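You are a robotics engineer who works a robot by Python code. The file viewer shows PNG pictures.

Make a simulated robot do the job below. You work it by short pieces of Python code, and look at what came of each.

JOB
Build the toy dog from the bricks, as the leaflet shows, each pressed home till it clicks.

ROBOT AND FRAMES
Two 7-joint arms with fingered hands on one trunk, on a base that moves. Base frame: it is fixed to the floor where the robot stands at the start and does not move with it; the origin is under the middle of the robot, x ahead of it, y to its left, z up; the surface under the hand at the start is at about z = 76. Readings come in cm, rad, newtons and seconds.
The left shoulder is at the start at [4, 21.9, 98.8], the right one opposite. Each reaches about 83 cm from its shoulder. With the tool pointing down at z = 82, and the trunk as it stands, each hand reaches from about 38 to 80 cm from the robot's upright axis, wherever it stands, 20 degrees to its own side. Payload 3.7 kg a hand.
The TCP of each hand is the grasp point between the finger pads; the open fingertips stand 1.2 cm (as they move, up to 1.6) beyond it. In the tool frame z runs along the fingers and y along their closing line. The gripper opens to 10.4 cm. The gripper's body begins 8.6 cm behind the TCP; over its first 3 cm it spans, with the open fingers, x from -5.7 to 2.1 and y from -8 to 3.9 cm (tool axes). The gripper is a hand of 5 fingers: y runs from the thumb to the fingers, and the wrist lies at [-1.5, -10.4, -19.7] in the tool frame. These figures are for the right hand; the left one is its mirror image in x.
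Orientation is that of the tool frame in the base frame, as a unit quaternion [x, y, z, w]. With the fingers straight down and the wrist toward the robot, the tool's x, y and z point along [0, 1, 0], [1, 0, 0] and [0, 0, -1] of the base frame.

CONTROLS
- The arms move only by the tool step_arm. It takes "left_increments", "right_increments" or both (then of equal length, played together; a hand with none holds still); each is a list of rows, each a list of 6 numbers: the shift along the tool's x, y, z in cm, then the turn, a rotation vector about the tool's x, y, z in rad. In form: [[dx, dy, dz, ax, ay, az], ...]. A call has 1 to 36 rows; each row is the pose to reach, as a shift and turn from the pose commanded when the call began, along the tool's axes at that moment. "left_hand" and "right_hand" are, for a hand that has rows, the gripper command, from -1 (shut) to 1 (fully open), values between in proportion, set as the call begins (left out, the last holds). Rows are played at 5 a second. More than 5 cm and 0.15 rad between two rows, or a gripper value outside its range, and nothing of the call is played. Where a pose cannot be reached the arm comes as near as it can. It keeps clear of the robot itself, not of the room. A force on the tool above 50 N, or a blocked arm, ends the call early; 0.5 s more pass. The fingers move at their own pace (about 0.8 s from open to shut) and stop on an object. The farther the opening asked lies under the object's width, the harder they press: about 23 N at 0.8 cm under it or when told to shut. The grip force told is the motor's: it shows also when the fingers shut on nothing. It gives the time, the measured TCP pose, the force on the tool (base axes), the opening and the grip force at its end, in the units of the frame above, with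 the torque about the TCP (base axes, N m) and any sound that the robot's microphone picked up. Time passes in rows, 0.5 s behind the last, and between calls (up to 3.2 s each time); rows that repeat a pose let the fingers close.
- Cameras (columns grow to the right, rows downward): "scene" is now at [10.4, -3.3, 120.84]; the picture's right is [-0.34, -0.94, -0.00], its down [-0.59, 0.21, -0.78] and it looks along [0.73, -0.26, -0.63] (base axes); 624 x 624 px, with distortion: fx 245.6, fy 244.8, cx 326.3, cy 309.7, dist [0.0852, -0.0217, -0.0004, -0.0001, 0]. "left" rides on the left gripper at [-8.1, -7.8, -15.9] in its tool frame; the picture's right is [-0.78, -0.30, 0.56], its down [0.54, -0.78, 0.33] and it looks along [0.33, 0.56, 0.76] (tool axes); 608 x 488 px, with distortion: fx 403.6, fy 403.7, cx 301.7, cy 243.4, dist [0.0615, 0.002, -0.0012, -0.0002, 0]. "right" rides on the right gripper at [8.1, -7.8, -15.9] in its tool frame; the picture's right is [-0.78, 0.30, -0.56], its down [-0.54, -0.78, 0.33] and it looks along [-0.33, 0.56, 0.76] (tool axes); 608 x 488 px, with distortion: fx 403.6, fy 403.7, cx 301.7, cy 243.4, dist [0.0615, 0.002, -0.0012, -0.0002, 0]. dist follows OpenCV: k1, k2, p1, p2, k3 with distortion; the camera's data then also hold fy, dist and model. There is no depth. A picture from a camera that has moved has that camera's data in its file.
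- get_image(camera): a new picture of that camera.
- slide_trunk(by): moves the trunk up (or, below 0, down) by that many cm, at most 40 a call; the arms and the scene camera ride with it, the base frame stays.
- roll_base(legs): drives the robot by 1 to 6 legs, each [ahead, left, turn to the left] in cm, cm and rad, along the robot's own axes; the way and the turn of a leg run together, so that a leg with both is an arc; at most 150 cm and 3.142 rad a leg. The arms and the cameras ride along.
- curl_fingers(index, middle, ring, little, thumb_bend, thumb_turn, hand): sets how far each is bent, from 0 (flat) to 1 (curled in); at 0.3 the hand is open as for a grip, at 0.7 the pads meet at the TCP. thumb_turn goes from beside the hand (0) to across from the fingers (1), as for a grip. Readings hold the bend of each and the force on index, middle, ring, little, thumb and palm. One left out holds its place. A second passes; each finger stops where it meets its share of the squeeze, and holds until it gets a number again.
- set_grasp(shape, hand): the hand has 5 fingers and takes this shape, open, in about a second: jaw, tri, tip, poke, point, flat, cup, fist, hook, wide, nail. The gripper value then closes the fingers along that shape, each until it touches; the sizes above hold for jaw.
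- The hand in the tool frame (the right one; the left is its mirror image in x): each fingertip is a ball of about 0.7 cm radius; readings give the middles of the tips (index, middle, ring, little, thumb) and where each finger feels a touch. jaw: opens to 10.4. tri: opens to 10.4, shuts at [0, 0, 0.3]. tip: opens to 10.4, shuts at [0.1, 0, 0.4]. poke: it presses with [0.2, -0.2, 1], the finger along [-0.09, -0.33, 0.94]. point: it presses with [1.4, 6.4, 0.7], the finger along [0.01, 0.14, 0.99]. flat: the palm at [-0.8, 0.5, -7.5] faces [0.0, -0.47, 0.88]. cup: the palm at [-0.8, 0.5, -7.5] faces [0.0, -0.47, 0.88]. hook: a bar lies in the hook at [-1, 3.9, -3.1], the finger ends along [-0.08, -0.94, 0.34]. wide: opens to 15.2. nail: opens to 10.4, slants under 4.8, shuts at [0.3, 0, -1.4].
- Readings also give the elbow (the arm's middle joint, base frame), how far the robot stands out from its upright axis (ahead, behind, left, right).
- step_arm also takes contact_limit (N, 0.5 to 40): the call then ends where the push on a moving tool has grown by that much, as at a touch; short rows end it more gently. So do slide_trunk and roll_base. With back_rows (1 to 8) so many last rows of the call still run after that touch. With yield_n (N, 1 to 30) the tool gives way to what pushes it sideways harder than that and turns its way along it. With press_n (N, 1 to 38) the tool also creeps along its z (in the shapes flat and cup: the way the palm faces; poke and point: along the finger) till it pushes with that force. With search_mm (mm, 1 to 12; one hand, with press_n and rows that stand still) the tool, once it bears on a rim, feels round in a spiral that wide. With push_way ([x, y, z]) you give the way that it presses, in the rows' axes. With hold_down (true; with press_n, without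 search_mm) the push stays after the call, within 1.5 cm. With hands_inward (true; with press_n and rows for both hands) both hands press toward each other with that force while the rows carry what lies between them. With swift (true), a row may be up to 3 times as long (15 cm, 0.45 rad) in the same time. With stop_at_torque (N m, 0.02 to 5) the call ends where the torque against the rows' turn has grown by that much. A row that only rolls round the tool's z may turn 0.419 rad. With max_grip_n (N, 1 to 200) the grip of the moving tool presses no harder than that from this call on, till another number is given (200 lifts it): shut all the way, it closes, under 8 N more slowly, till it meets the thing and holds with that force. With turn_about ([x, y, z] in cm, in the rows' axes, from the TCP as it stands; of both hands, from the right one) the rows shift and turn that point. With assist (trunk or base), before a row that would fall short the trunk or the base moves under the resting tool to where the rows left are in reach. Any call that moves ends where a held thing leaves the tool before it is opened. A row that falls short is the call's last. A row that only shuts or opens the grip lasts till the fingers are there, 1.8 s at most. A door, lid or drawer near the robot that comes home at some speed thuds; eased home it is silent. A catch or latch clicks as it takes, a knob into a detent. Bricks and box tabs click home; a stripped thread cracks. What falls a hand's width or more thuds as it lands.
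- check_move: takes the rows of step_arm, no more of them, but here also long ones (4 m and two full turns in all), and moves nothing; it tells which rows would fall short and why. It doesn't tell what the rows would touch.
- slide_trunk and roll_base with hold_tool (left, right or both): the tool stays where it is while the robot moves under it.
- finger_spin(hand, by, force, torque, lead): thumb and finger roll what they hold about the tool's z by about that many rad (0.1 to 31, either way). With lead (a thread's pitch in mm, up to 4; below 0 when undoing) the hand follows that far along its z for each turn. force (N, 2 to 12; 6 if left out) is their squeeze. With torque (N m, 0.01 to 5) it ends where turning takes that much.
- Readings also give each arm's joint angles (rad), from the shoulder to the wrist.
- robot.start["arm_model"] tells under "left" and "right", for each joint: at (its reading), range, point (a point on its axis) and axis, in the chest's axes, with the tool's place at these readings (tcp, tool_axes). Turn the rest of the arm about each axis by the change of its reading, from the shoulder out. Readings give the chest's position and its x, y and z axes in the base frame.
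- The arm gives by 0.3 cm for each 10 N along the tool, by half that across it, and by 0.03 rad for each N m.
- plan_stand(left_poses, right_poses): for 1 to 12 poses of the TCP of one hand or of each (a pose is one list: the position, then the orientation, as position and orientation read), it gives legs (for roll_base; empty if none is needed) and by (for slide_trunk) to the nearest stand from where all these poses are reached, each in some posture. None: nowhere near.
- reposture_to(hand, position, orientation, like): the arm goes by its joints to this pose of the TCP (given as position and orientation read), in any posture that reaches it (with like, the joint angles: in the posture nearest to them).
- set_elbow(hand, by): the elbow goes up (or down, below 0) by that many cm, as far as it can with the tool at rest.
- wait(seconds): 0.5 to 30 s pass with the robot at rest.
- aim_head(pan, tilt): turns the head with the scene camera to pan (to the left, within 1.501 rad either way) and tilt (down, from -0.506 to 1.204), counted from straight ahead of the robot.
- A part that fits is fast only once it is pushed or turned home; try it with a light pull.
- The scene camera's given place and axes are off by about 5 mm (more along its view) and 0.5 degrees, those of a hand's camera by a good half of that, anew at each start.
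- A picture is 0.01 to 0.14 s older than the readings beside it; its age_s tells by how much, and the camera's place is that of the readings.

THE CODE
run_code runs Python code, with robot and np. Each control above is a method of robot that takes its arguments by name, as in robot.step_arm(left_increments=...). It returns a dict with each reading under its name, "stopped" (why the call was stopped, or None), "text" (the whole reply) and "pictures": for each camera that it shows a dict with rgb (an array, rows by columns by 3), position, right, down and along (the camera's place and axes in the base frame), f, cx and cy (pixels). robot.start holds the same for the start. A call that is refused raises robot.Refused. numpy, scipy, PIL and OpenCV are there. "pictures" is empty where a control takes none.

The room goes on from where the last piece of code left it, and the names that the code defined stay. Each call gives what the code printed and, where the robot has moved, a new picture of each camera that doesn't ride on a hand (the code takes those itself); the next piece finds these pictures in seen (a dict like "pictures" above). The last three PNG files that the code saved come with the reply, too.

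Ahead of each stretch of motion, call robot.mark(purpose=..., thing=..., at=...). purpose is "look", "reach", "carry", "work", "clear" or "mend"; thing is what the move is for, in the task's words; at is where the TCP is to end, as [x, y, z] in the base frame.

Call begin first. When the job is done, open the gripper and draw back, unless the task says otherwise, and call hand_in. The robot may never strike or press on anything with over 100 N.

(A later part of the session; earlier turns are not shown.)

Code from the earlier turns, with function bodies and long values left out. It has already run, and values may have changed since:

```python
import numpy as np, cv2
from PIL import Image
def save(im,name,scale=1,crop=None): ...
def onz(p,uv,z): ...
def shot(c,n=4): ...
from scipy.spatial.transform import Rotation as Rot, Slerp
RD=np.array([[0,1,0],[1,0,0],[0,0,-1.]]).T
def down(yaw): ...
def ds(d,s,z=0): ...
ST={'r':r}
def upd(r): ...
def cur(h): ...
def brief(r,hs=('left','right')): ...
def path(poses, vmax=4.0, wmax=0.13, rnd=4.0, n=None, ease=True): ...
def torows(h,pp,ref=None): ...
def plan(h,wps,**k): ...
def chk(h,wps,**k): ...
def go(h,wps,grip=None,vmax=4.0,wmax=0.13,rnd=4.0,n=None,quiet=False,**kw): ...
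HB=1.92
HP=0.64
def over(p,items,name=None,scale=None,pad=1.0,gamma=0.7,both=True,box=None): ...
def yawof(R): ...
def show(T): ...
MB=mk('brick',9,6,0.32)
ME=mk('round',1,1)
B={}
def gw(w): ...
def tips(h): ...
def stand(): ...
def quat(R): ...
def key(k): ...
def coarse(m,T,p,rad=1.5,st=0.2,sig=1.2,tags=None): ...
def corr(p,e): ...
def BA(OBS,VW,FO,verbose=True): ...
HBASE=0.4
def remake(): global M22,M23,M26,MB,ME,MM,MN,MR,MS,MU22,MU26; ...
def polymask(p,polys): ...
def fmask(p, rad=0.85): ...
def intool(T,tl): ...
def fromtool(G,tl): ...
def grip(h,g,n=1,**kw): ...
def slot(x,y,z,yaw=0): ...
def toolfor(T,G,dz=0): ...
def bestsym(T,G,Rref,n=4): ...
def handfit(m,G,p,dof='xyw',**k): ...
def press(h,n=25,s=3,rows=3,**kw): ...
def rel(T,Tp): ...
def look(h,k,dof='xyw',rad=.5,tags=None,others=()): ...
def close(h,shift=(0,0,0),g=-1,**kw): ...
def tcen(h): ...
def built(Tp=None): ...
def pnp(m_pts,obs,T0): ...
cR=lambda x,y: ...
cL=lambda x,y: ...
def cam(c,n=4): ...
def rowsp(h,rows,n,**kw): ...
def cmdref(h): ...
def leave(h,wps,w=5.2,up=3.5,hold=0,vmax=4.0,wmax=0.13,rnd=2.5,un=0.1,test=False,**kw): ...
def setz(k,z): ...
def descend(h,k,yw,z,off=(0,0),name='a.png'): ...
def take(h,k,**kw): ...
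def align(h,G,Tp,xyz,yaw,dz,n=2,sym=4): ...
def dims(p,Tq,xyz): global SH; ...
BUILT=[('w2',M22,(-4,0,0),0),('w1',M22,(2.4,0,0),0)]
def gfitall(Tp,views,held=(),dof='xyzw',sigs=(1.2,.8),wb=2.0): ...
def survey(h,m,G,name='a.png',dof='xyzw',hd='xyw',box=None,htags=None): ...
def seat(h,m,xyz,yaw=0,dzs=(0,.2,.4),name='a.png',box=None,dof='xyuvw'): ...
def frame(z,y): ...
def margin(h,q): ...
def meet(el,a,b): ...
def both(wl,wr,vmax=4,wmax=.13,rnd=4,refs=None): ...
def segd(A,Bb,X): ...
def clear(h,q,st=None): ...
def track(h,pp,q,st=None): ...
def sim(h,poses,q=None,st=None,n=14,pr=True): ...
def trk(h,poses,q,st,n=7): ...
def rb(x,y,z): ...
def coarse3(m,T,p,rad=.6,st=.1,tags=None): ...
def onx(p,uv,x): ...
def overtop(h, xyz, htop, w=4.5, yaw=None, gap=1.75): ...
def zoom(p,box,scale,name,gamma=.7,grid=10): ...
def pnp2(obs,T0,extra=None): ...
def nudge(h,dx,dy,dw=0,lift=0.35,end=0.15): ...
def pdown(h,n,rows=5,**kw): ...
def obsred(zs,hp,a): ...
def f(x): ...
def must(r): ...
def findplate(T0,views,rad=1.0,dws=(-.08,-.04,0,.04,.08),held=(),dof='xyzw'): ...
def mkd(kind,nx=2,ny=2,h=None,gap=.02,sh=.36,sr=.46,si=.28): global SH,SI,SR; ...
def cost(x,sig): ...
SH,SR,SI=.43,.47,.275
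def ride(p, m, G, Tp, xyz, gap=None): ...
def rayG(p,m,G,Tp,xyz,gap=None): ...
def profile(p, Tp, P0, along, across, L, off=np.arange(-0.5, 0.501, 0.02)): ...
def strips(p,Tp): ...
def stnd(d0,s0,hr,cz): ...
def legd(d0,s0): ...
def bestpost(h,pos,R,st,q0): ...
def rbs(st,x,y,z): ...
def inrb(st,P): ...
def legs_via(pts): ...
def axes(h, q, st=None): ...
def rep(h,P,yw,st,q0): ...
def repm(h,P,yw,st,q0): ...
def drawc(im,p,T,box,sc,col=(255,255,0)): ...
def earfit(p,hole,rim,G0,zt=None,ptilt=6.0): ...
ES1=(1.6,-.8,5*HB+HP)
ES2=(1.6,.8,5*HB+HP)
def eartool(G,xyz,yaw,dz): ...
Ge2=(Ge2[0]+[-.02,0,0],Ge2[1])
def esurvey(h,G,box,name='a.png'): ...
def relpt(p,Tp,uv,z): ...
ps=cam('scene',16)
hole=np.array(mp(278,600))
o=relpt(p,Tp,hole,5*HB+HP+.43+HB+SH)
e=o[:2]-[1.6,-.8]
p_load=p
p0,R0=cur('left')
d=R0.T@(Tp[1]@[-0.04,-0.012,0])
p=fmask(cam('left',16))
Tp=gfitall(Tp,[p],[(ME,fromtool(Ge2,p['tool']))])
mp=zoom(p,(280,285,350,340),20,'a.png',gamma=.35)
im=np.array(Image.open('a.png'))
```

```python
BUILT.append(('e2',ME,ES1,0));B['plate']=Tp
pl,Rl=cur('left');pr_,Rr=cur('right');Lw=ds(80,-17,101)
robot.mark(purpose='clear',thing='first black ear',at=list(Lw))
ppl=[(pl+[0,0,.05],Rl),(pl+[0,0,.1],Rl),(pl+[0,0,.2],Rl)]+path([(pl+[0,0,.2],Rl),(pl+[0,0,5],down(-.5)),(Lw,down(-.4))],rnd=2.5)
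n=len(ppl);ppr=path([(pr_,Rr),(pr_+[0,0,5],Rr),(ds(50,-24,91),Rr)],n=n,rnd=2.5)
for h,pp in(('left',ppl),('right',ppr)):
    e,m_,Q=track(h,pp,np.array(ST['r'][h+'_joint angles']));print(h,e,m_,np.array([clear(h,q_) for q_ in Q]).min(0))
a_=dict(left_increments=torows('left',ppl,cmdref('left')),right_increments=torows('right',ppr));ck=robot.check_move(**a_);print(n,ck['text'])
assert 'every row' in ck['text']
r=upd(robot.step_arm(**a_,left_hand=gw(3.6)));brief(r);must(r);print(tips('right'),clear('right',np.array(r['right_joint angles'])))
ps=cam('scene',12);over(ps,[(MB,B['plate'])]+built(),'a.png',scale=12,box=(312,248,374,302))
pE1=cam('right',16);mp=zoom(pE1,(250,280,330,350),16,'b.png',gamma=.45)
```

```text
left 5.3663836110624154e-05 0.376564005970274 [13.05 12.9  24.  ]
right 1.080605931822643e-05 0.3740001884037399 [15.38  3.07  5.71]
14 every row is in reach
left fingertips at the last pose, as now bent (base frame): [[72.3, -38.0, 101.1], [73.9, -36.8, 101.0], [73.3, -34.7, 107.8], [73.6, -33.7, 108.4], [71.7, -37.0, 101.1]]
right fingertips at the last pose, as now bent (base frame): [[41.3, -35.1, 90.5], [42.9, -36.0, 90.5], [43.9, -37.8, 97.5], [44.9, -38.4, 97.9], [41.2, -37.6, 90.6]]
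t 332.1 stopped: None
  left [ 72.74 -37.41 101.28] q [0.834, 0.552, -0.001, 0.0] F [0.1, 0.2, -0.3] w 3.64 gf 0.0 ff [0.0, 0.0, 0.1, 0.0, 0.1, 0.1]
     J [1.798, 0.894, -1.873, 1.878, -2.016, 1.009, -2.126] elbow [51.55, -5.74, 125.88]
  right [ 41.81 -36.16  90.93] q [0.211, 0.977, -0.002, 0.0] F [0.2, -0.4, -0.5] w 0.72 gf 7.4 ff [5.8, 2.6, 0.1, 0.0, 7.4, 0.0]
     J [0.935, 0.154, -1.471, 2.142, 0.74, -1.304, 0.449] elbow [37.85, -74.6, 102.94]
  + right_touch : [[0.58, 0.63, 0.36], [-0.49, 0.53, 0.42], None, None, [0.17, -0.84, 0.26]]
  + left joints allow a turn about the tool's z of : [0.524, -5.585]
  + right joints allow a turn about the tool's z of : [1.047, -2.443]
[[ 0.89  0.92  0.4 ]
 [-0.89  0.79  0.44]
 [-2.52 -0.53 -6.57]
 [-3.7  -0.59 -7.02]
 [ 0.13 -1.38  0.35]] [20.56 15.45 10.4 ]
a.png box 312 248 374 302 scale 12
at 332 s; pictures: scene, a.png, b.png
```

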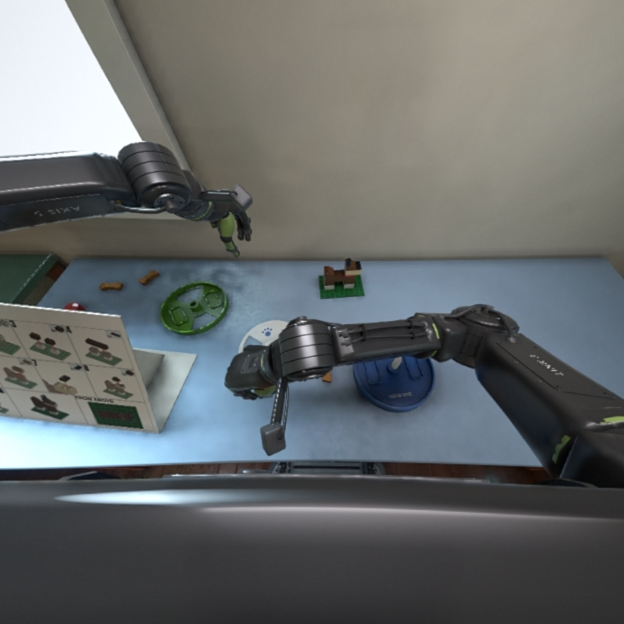

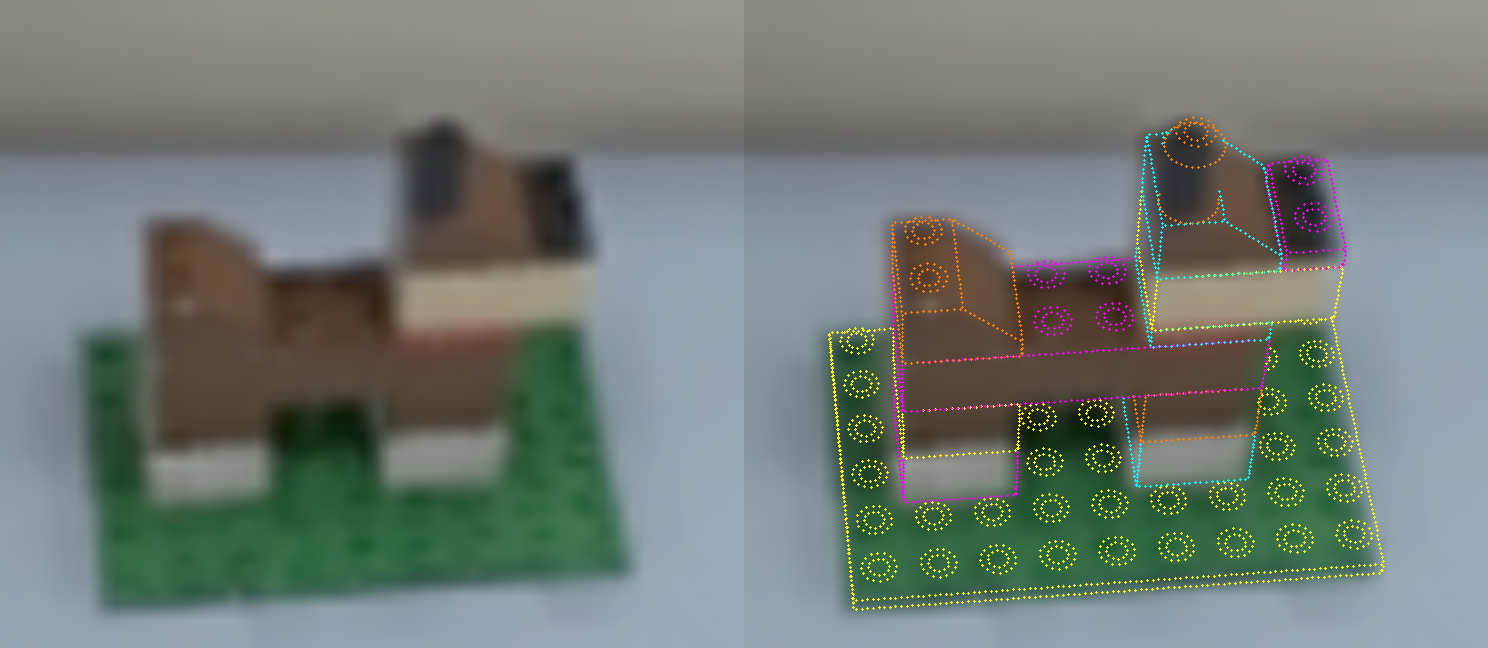

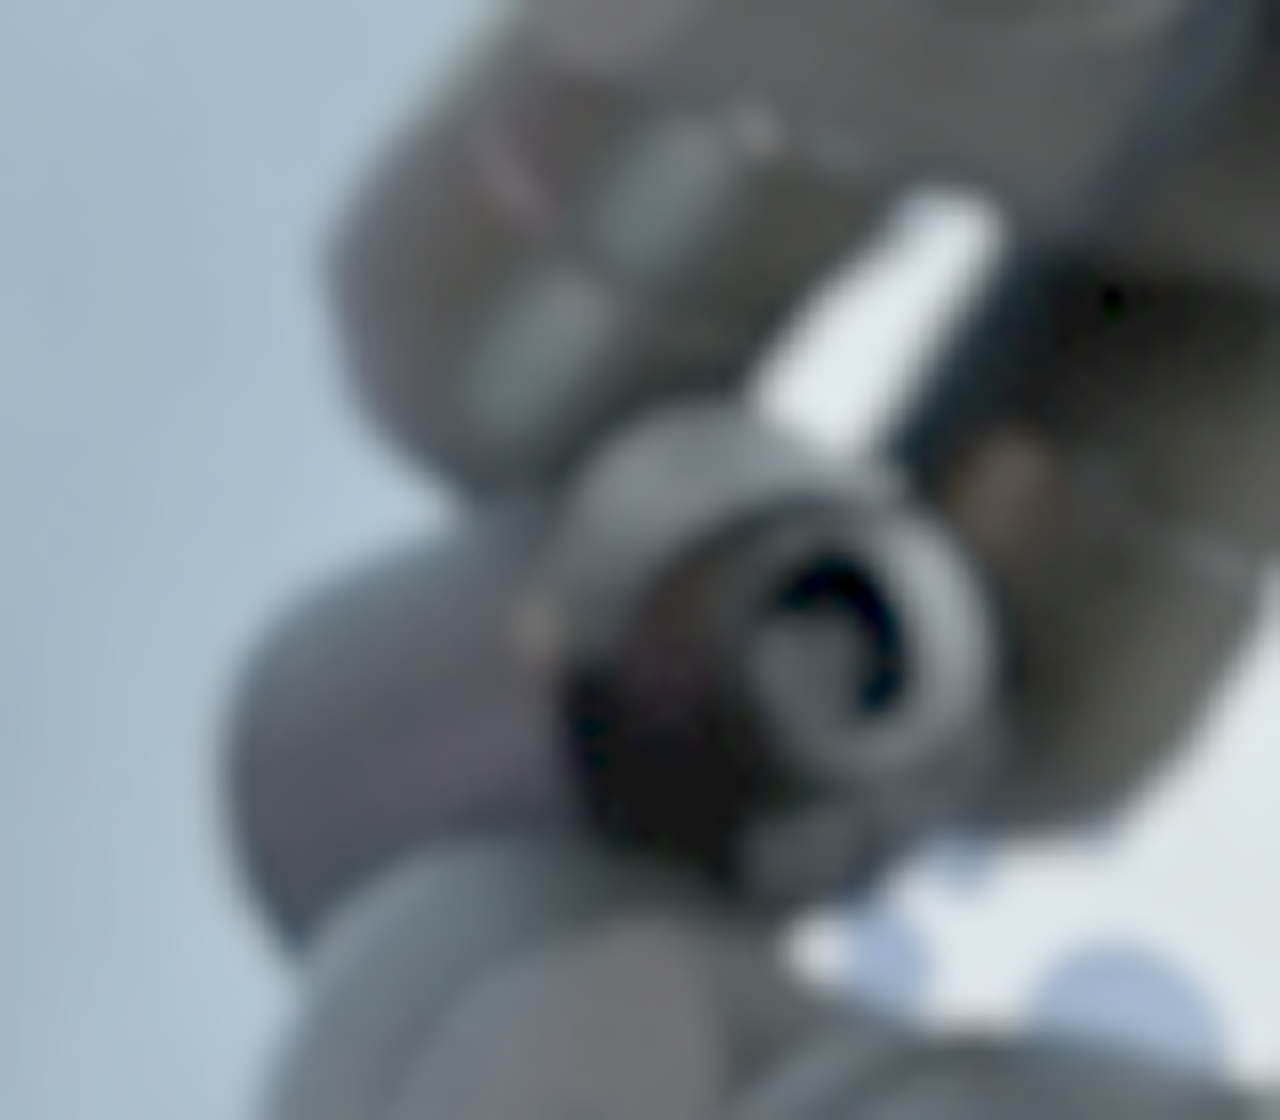

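```python
import inspect
G0=(np.array([.05,0,1.55]),np.eye(3))
rim=[(330,572),(255,645),(222,770),(245,880),(295,960)]
G2,res=earfit(pE1,np.array(mp(830,650)),[np.array(mp(*u)) for u in rim],G0,zt=1.55)
print(G2[0],Rot.from_matrix(G2[1]@np.diag([1,-1,-1.])).as_rotvec(),res)
box=(235,265,335,365)
Th=fromtool(G2,pE1['tool'])
x0,y0,x1,y1=box;sc=9
im=cv2.resize((((pE1['rgb'][y0:y1,x0:x1]/255.)**.5)*255).astype(np.uint8),None,fx=sc,fy=sc,interpolation=cv2.INTER_CUBIC)
im2=im.copy();drawc(im2,pE1,Th,box,sc,(255,0,0));save(np.hstack([im,im2]),'a.png')
print(cur('right'))
print(ES1,ES2)
for yw in (1.07,):
    P,R=eartool(G2,ES2,yw,0);print(P,R, slot(*ES2)[0], slot(*ES1)[0])
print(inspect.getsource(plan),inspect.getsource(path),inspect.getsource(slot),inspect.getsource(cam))
```

```text
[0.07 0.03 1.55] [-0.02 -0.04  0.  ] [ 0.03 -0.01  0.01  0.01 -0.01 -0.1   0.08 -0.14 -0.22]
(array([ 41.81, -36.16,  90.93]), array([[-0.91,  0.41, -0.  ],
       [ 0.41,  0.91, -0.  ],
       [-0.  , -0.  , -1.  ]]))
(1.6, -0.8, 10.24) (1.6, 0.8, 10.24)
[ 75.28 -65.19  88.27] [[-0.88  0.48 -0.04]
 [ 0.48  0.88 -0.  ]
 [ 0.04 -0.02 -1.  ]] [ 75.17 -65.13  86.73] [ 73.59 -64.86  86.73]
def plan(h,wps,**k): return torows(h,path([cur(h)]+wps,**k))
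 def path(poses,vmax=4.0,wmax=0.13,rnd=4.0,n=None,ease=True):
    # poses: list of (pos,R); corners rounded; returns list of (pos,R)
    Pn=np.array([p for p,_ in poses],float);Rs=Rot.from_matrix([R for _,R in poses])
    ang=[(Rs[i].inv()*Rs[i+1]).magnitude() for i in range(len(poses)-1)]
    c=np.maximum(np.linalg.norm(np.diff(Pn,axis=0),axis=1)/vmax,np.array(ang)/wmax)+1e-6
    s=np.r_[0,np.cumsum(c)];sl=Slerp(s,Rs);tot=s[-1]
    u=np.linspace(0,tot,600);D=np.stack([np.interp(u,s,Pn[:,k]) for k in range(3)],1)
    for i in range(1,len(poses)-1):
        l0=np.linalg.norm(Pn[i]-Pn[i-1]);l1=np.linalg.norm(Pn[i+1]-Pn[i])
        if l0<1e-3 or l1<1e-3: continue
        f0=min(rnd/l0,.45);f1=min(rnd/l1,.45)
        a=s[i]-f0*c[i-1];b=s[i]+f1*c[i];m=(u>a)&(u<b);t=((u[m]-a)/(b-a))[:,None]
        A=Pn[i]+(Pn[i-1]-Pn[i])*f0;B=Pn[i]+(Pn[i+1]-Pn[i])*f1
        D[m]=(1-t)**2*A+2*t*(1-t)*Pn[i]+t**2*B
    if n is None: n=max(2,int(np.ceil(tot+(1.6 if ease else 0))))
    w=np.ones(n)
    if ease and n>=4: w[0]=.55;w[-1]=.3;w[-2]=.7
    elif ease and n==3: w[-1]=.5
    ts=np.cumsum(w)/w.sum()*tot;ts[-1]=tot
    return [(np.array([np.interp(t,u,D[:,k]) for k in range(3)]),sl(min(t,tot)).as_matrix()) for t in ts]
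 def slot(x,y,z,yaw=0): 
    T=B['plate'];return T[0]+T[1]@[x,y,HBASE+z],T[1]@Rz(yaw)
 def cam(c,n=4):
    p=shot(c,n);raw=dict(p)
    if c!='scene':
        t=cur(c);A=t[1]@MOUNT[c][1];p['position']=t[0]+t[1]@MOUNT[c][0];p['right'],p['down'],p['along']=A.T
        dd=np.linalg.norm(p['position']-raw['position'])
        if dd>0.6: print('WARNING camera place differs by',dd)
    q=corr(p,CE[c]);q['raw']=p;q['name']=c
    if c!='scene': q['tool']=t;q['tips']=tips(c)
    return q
at 332 s; pictures: a.png
```

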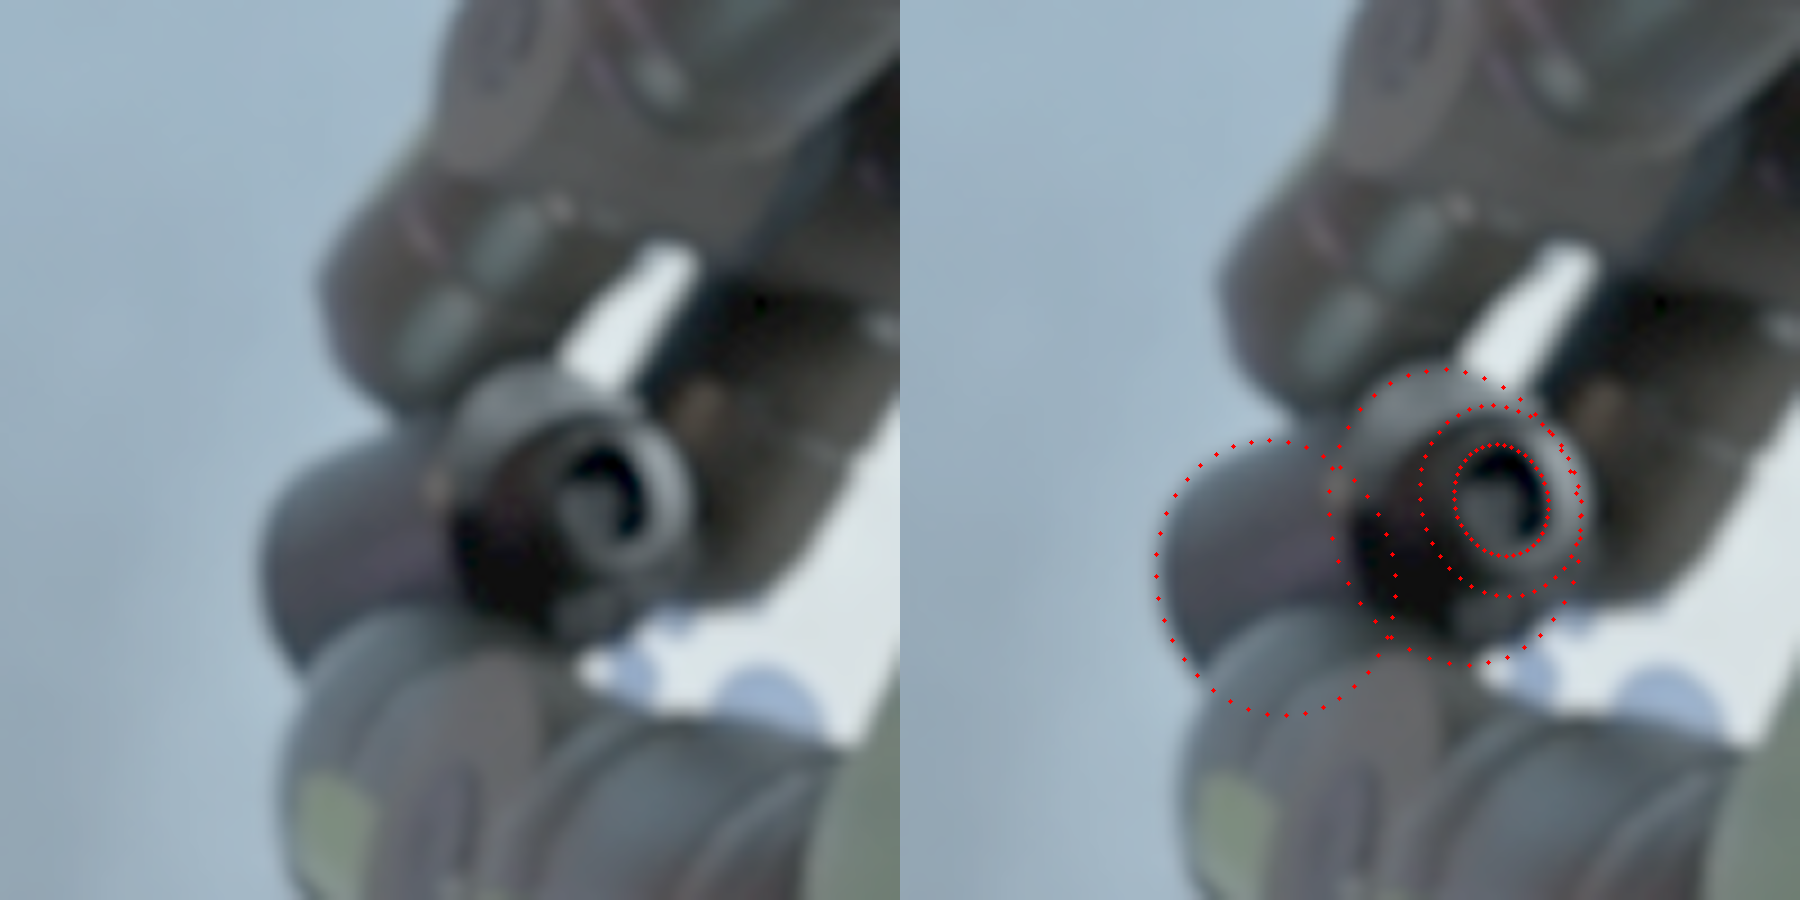

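```python
print(tips('right'))
G2l=(G2[0].copy(),Rot.from_rotvec([-.01,-.02,0]).as_matrix()@np.diag([1,-1,-1.]))
tp=np.array(tips('right'))
for yw in (0.85,0.95,1.07,1.15,1.25):
    P,R=eartool(G2l,ES2,yw,0)
    W=tp@R.T+P if np.abs(tp).max()<20 else None
    if W is None:
        p0,R0=cur('right');W=((tp-p0)@R0)@R.T+P
    e1=slot(*ES1)[0]
    print(yw,np.linalg.norm((W-e1)[:,:2],axis=1)-.7-.74,W[:,2])
P,R=eartool(G2l,ES2,1.07,2.8)
p0,R0=cur('right')
wps=[(np.r_[p0[:2]*.75+P[:2]*.25,95.],down(1.13)),(np.r_[P[:2]*.88+p0[:2]*.12,95.5],R),(P+[0,0,2.0],R),(P,R)]
chk('right',wps)
sim('right',[cur('right')]+wps+[(P-[0,0,2.8],R)])
print(cur('left'))
p=cam('scene');save(p['rgb'],'a.png')
```

```text
[[ 0.89  0.92  0.4 ]
 [-0.89  0.79  0.44]
 [-2.52 -0.53 -6.57]
 [-3.7  -0.59 -7.02]
 [ 0.13 -1.38  0.35]]
0.85 [ 0.39  1.4   2.69  3.87 -0.  ] [87.88 87.81 94.8  95.22 87.94]
0.95 [0.28 1.39 2.75 3.94 0.13] [87.88 87.81 94.8  95.22 87.94]
1.07 [0.15 1.37 2.82 4.01 0.28] [87.88 87.81 94.8  95.22 87.94]
1.15 [0.06 1.34 2.86 4.05 0.37] [87.88 87.81 94.8  95.22 87.94]
1.25 [-0.06  1.31  2.9   4.09  0.49] [87.88 87.81 94.8  95.22 87.94]
14 rows: every row is in reach
right fingertips at the last pose, as now bent (base frame): [[74.9, -64.1, 90.6], [76.4, -65.1, 90.6], [77.3, -67.0, 97.6], [78.3, -67.6, 98.0], [74.5, -66.5, 90.7]]
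right err 0.00 margin 0.38 clear leaflet/table/peg [21.85 12.76 12.53] q [ 1.23  0.13 -1.05  0.5   1.59 -1.2  -1.15] elbow [ 60.94 -61.   111.65]
(array([ 72.74, -37.41, 101.28]), array([[ 0.39,  0.92, -0.  ],
       [ 0.92, -0.39, -0.  ],
       [-0.  , -0.  , -1.  ]]))
at 332 s; pictures: scene, a.png
```

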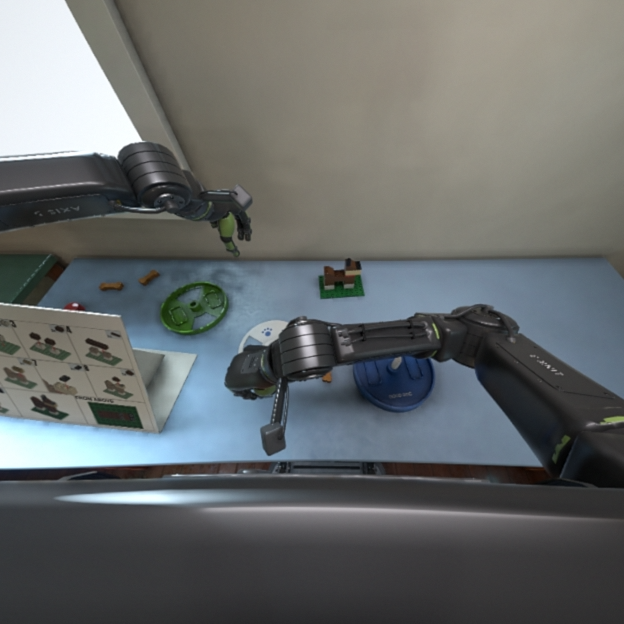

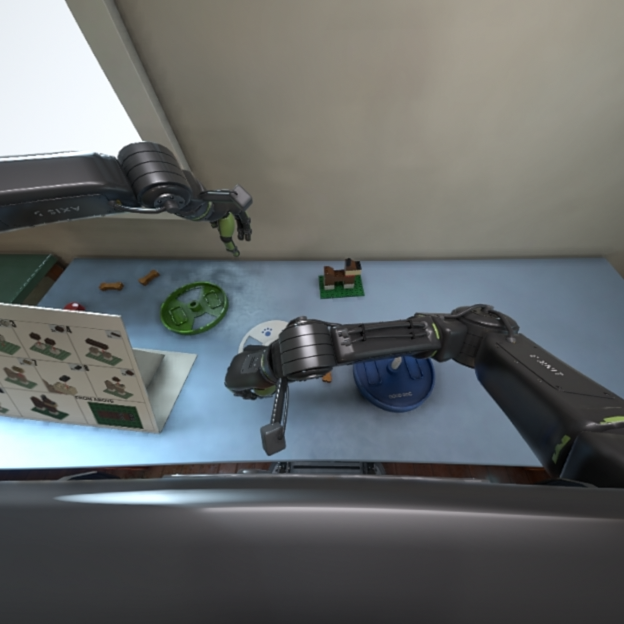

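```python
robot.mark(purpose="carry",thing="second black ear",at=[float(x) for x in P-[0,0,2.8]])
must(go('right',wps))
pE2,TpE2,rl=esurvey('right',G2l,(215,265,335,385))
```

```text
t 336.0 stopped: None
  right [ 75.27 -65.49  90.93] q [0.246, 0.969, -0.002, -0.013] F [0.5, -0.4, -0.3] w 0.68 gf 7.5 ff [5.5, 3.1, 0.1, 0.0, 7.2, 0.1]
     J [1.26, 0.152, -1.054, 0.574, 1.581, -1.234, -1.089] elbow [42.32, -75.97, 112.51]
  + right_touch : [[0.6, 0.64, 0.42], [-0.48, 0.43, 0.38], None, None, [0.13, -0.75, 0.37]]
  + right joints allow a turn about the tool's z of : [2.443, 0.0]
plate [ 74.81 -63.23  76.17] yaw -1.738 tilt [0. 0.] rel [ 2.1   0.74 12.81] yaw -1.901 tilt [0. 0.]
at 336 s; pictures: scene, a.png
```

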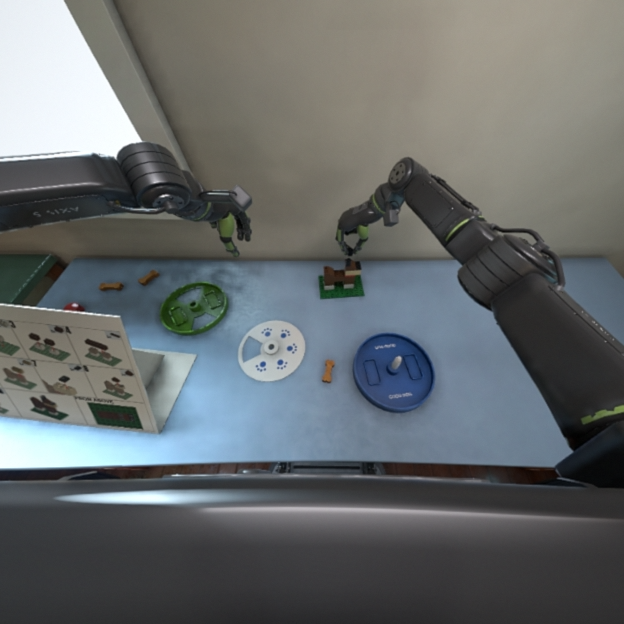

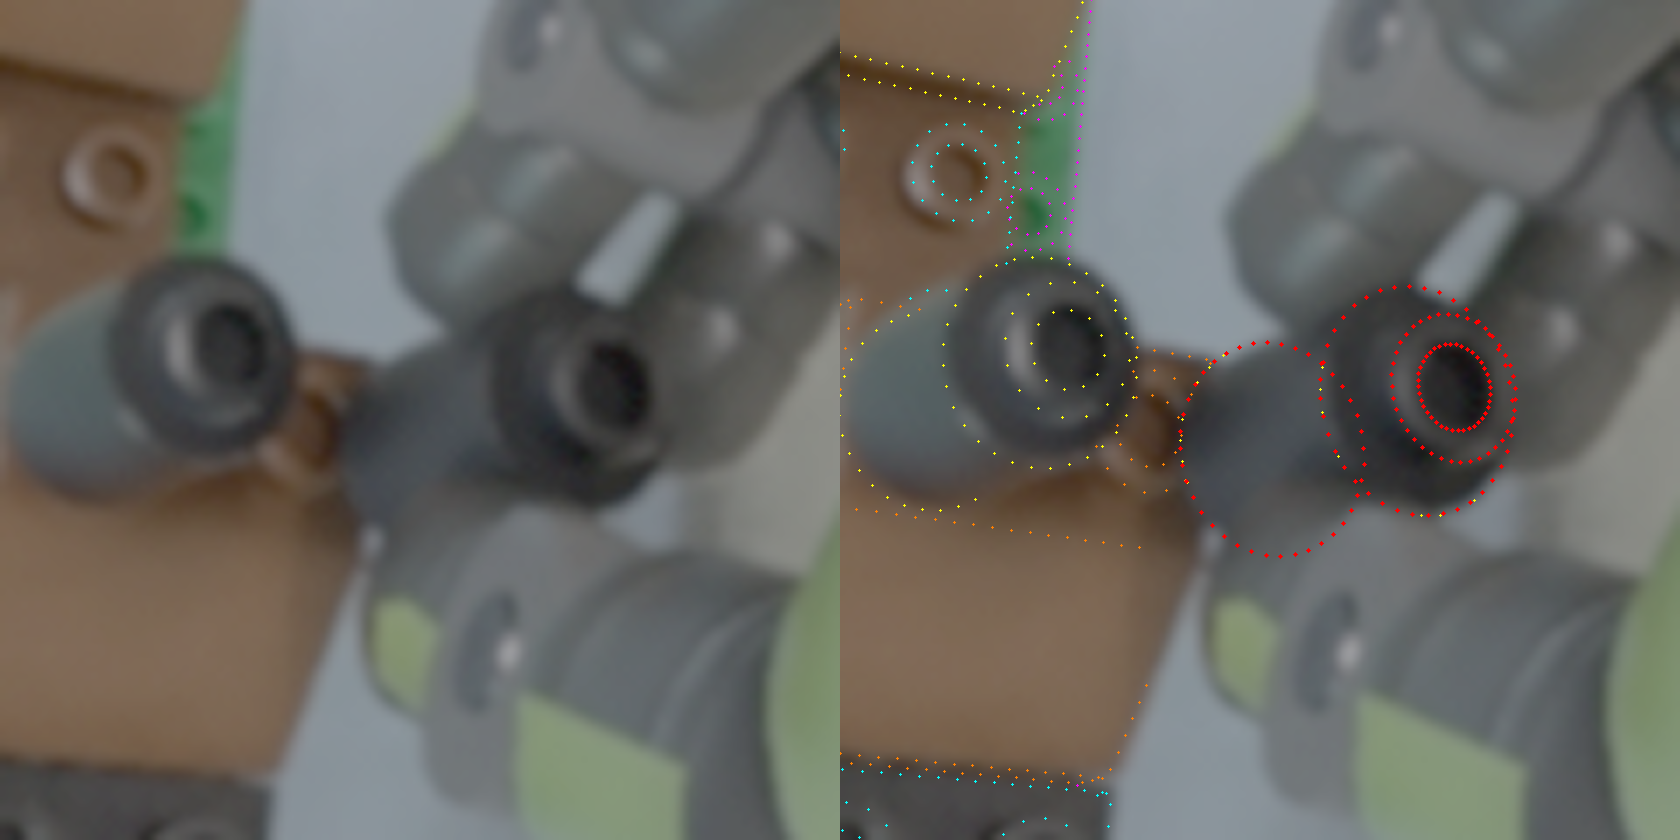

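```python
mp=zoom(pE2,(210,285,320,355),14,'a.png',gamma=.45)
print(P,yawof(cur('right')[1]@RD.T),cmdref('right'))
print(ST['r']['text'])
```

```text
[ 75.24 -65.2   91.07] 1.0736854700428087 (array([ 75.27, -65.49,  90.93]), array([[-0.88,  0.48, -0.03],
       [ 0.48,  0.88,  0.  ],
       [ 0.02, -0.01, -1.  ]]))
time: 336.0
left_position: [72.73, -37.42, 101.28]
left_orientation: [0.834, 0.552, -0.002, -0.001]
left_wrist_force: [-1.4, -0.2, 1.1]
left_torque: [0.02, -0.02, -0.02]
left_gripper_width: 3.64
left_gripper_force: 0.1
left_shape: tri
left_bend: [0.56, 0.56, 0.95, 0.96, 0.55, 1.0]
left_finger forces: [0.1, 0.0, 0.0, 0.1, 0.1, 0.0]
left_fingertips: [[-0.96, 2.53, 0.41], [0.81, 2.65, 0.4], [2.49, -0.78, -5.5], [3.54, -0.82, -6.16], [-0.03, -2.57, 0.31]]
left_joint angles: [1.799, 0.897, -1.873, 1.883, -2.019, 1.011, -2.124]
left_elbow: [51.52, -5.67, 125.46]
right_position: [75.27, -65.49, 90.93]
right_orientation: [0.246, 0.969, -0.002, -0.013]
right_wrist_force: [0.5, -0.4, -0.3]
right_torque: [0.0, -0.01, -0.01]
right_gripper_width: 0.68
right_gripper_force: 7.5
right_shape: tri
right_bend: [0.68, 0.7, 1.0, 1.0, 0.66, 1.0]
right_finger forces: [5.5, 3.1, 0.1, 0.0, 7.2, 0.1]
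right_fingertips: [[0.89, 0.92, 0.4], [-0.89, 0.79, 0.44], [-2.52, -0.53, -6.57], [-3.7, -0.59, -7.02], [0.12, -1.31, 0.33]]
right_touch: [[0.6, 0.64, 0.42], [-0.48, 0.43, 0.38], -, -, [0.13, -0.75, 0.37]]
right_joint angles: [1.26, 0.152, -1.054, 0.574, 1.581, -1.234, -1.089]
right_elbow: [42.32, -75.97, 112.51]
right joints allow a turn about the tool's z of: [2.443, 0.0]
trunk travel left (down, up): [-45.1, 2.0]
robot x, y, heading: [15.7, -43.45, -0.258]
stands out: [70.2, 30.5, 52.9, 32.4]
chest position: [16.11, -42.86, 121.43]
chest axes: [[0.9654, -0.2606, -0.0034], [0.2606, 0.9654, -0.0008], [0.0035, -0.0001, 1.0]]
head pan, tilt: [0.0, 0.981]
at 336 s; pictures: a.png
```

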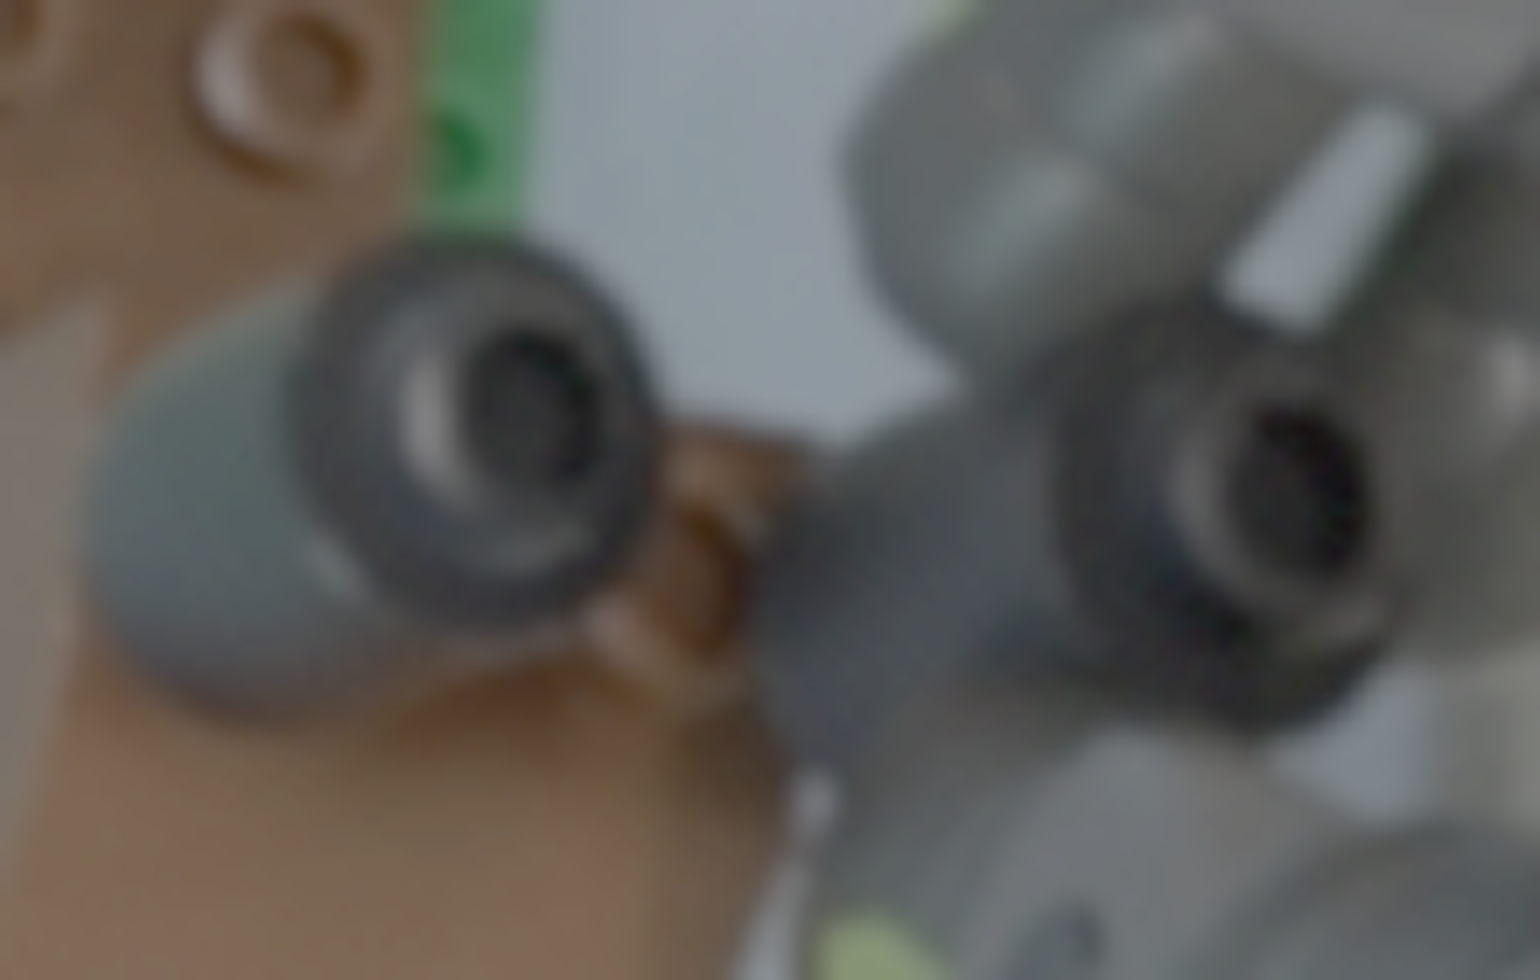

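```python
r=robot.get_image(camera='right');print({k:v for k,v in r.items() if k not in('pictures',)})
q=r['pictures']['right'];print(q['position'],pE2['raw']['position'],pE2['position'])
z1=5*HB+HP
print('first ear hole',relpt(pE2,TpE2,np.array(mp(535,412)),z1+HB+SH))
print('bare stud hole',relpt(pE2,TpE2,np.array(mp(708,582)),z1+SH))
print('body stud',relpt(pE2,TpE2,np.array(mp(308,68)),3*HB+SH))
for dz in (-.15,0,.15):
    print('held hole',dz,relpt(pE2,TpE2,np.array(mp(1300,492)),12.81+dz+HB+SH))
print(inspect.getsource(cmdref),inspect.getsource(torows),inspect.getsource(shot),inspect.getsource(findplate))
```

```text
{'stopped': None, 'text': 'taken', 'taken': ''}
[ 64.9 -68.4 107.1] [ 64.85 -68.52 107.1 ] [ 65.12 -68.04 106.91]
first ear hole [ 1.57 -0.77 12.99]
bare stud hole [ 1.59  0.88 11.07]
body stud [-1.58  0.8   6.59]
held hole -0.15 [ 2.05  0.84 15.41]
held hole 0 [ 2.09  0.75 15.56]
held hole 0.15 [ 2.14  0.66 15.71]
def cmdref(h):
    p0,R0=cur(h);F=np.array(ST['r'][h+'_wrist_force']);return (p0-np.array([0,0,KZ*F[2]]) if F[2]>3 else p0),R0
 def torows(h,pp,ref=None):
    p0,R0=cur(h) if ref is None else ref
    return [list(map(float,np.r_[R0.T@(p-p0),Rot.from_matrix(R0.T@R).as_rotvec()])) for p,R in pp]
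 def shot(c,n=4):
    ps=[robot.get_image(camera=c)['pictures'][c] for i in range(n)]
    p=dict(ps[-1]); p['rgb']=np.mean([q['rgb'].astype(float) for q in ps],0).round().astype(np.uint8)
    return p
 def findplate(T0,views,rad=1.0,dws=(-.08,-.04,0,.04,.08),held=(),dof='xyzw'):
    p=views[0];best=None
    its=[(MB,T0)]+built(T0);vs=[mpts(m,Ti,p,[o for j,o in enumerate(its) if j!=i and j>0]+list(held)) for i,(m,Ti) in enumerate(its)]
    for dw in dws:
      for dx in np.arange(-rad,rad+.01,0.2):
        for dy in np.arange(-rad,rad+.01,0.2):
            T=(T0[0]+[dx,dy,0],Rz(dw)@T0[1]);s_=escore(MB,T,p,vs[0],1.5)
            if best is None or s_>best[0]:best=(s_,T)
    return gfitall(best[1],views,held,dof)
at 336 s; pictures: none, as the robot has not moved
```

```python
r=upd(robot.wait(seconds=0.5));brief(r,['right'])
pE2,TpE2,rl=esurvey('right',G2l,(215,265,335,385))
```

```text
t 336.5 stopped: None
  right [ 75.28 -65.44  90.93] q [0.246, 0.969, -0.002, -0.013] F [0.6, 0.6, 0.7] w 0.68 gf 7.6 ff [5.6, 3.1, 0.1, 0.0, 7.1, 0.0]
     J [1.26, 0.15, -1.052, 0.572, 1.583, -1.234, -1.089] elbow [42.25, -76.06, 112.83]
  + left_mean force : [-0.53, -0.11, 0.12]
  + right_mean force : [0.19, 0.43, -0.17]
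  + right_touch : [[0.66, 0.59, 0.44], [-0.55, 0.54, 0.43], None, None, [0.12, -0.84, 0.32]]
plate [ 74.82 -63.23  76.17] yaw -1.738 tilt [0. 0.] rel [ 2.05  0.73 12.81] yaw -1.901 tilt [0. 0.]
at 336 s; pictures: scene, a.png
```

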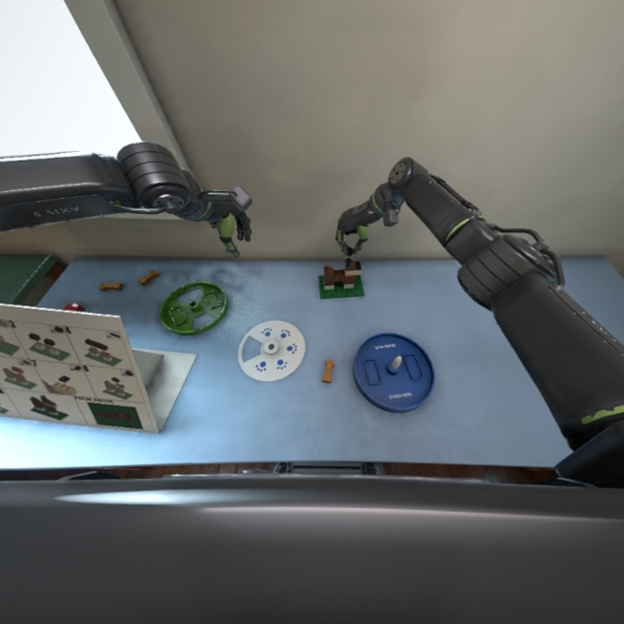

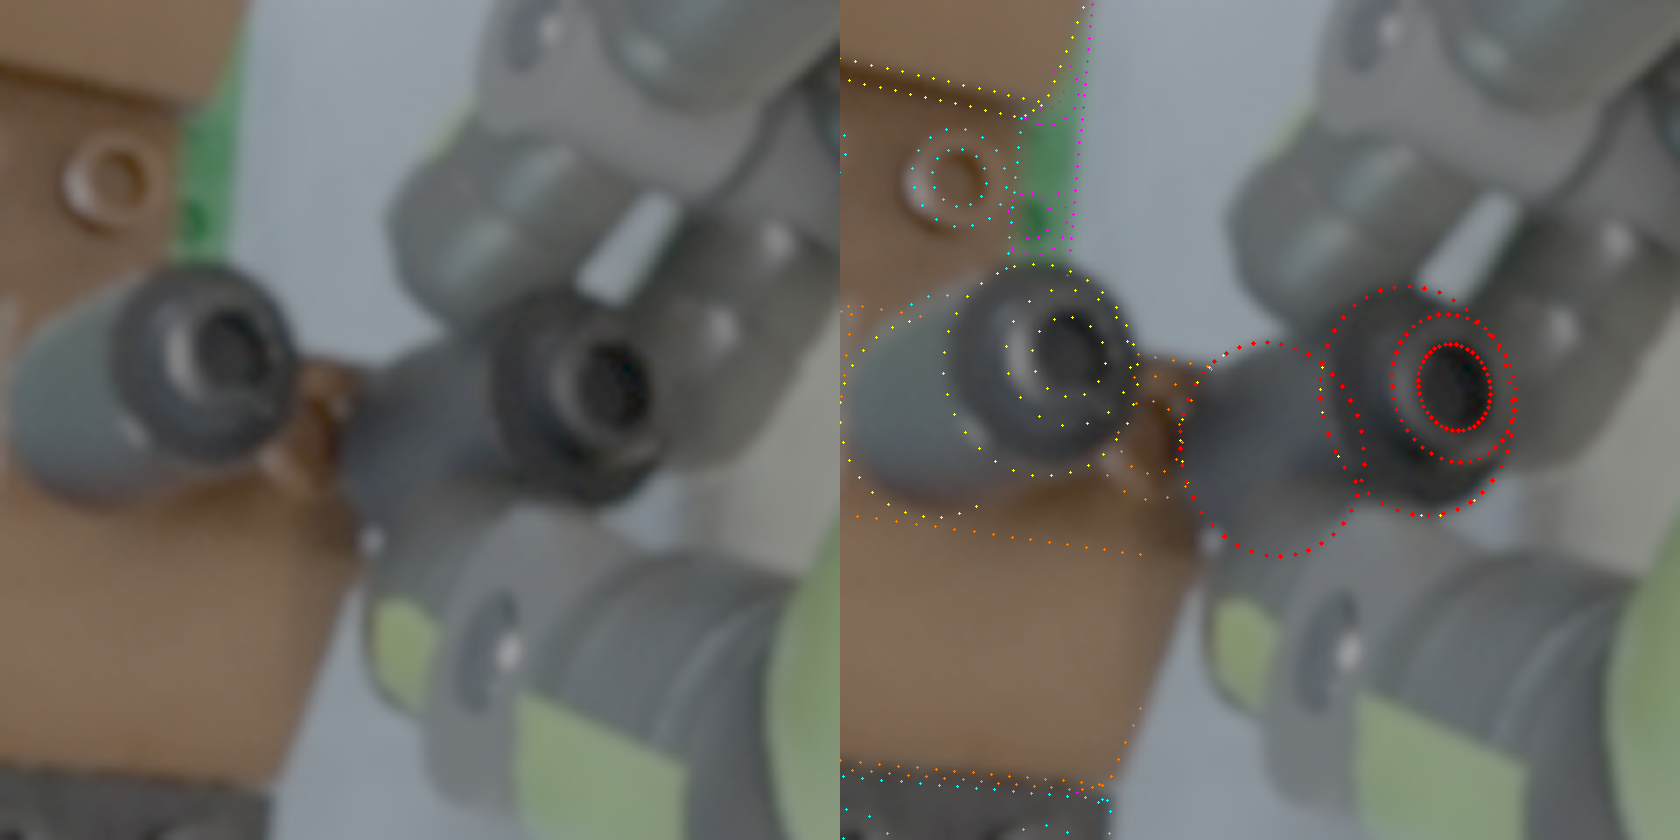

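```python
Bold=B['plate'];B['plate']=TpE2
p0,R0=cur('right');d=TpE2[1]@[1.58-rl[0][0],0.87-rl[0][1],0];print(d)
pp=[(p0+d*.8,R0),(p0+d+[0,0,-.25],R0),(p0+d+[0,0,-.9],R0),(p0+d+[0,0,-1.5],R0),(p0+d+[0,0,-1.8],R0),(p0+d+[0,0,-1.8],R0)]
r=upd(robot.step_arm(right_increments=torows('right',pp),contact_limit=2.5));brief(r,['right'])
pE3,TpE3,rl3=esurvey('right',G2l,(215,265,335,385))
```

```text
[0.22 0.44 0.  ]
t 337.9 stopped: None
  right [ 75.56 -64.73  89.28] q [0.246, 0.969, -0.001, -0.013] F [-0.4, -0.7, -0.5] w 0.68 gf 7.5 ff [5.6, 3.2, 0.0, 0.0, 7.1, 0.0]
     J [1.248, 0.106, -1.045, 0.492, 1.578, -1.211, -1.141] elbow [42.77, -74.6, 112.29]
  + right_touch : [[0.66, 0.59, 0.32], [-0.51, 0.53, 0.4], None, None, [0.14, -0.78, 0.35]]
  + right joints allow a turn about the tool's z of : [2.443, 0.0]
plate [ 74.89 -63.    76.25] yaw -1.738 tilt [0. 0.] rel [ 1.54  0.86 11.08] yaw -1.901 tilt [0. 0.]
at 338 s; pictures: scene, a.png
```

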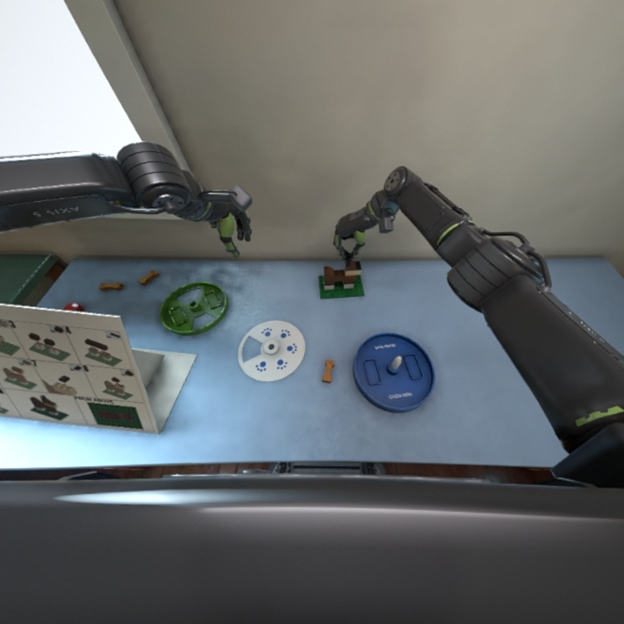

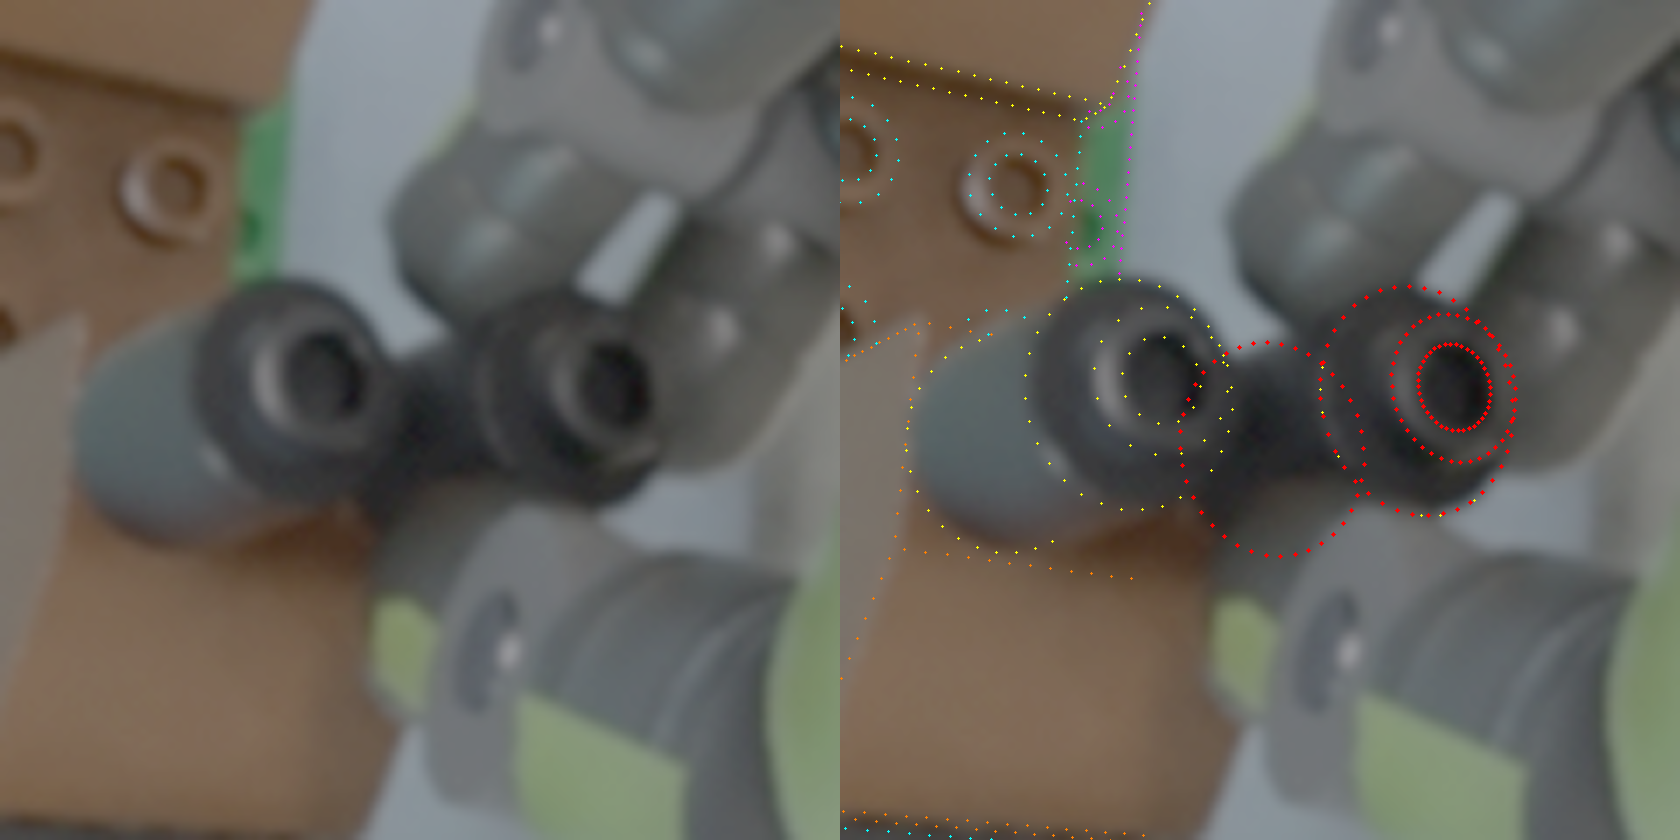

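```python
robot.mark(purpose="work",thing="second black ear",at=[75.56,-64.73,88.4])
r=pdown('right',5,rows=7,max_grip_n=13)
pE4,TpE4,rl4=esurvey('right',G2l,(215,265,335,385))
```

```text
t 339.5 stopped: None
  right [ 75.63 -64.77  89.11] q [0.246, 0.969, -0.001, -0.01] F [0.5, 0.3, 3.4] w 0.52 gf 12.8 ff [9.5, 7.8, 0.1, 0.0, 13.4, 0.1]
     J [1.248, 0.098, -1.04, 0.471, 1.578, -1.206, -1.155] elbow [42.97, -74.53, 112.39]
  + left_mean force : [0.05, 0.1, 0.02]
  + right_mean force : [0.64, -0.46, 3.58]
  + right_touch : [[0.63, 0.65, 0.41], [-0.5, 0.42, 0.49], None, None, [0.14, -0.78, 0.3]]
  + right joints allow a turn about the tool's z of : [2.443, 0.0]
plate [ 74.93 -63.06  76.23] yaw -1.736 tilt [0. 0.] rel [ 1.52  0.89 10.93] yaw -1.903 tilt [ 0. -0.]
at 340 s; pictures: scene, a.png
```

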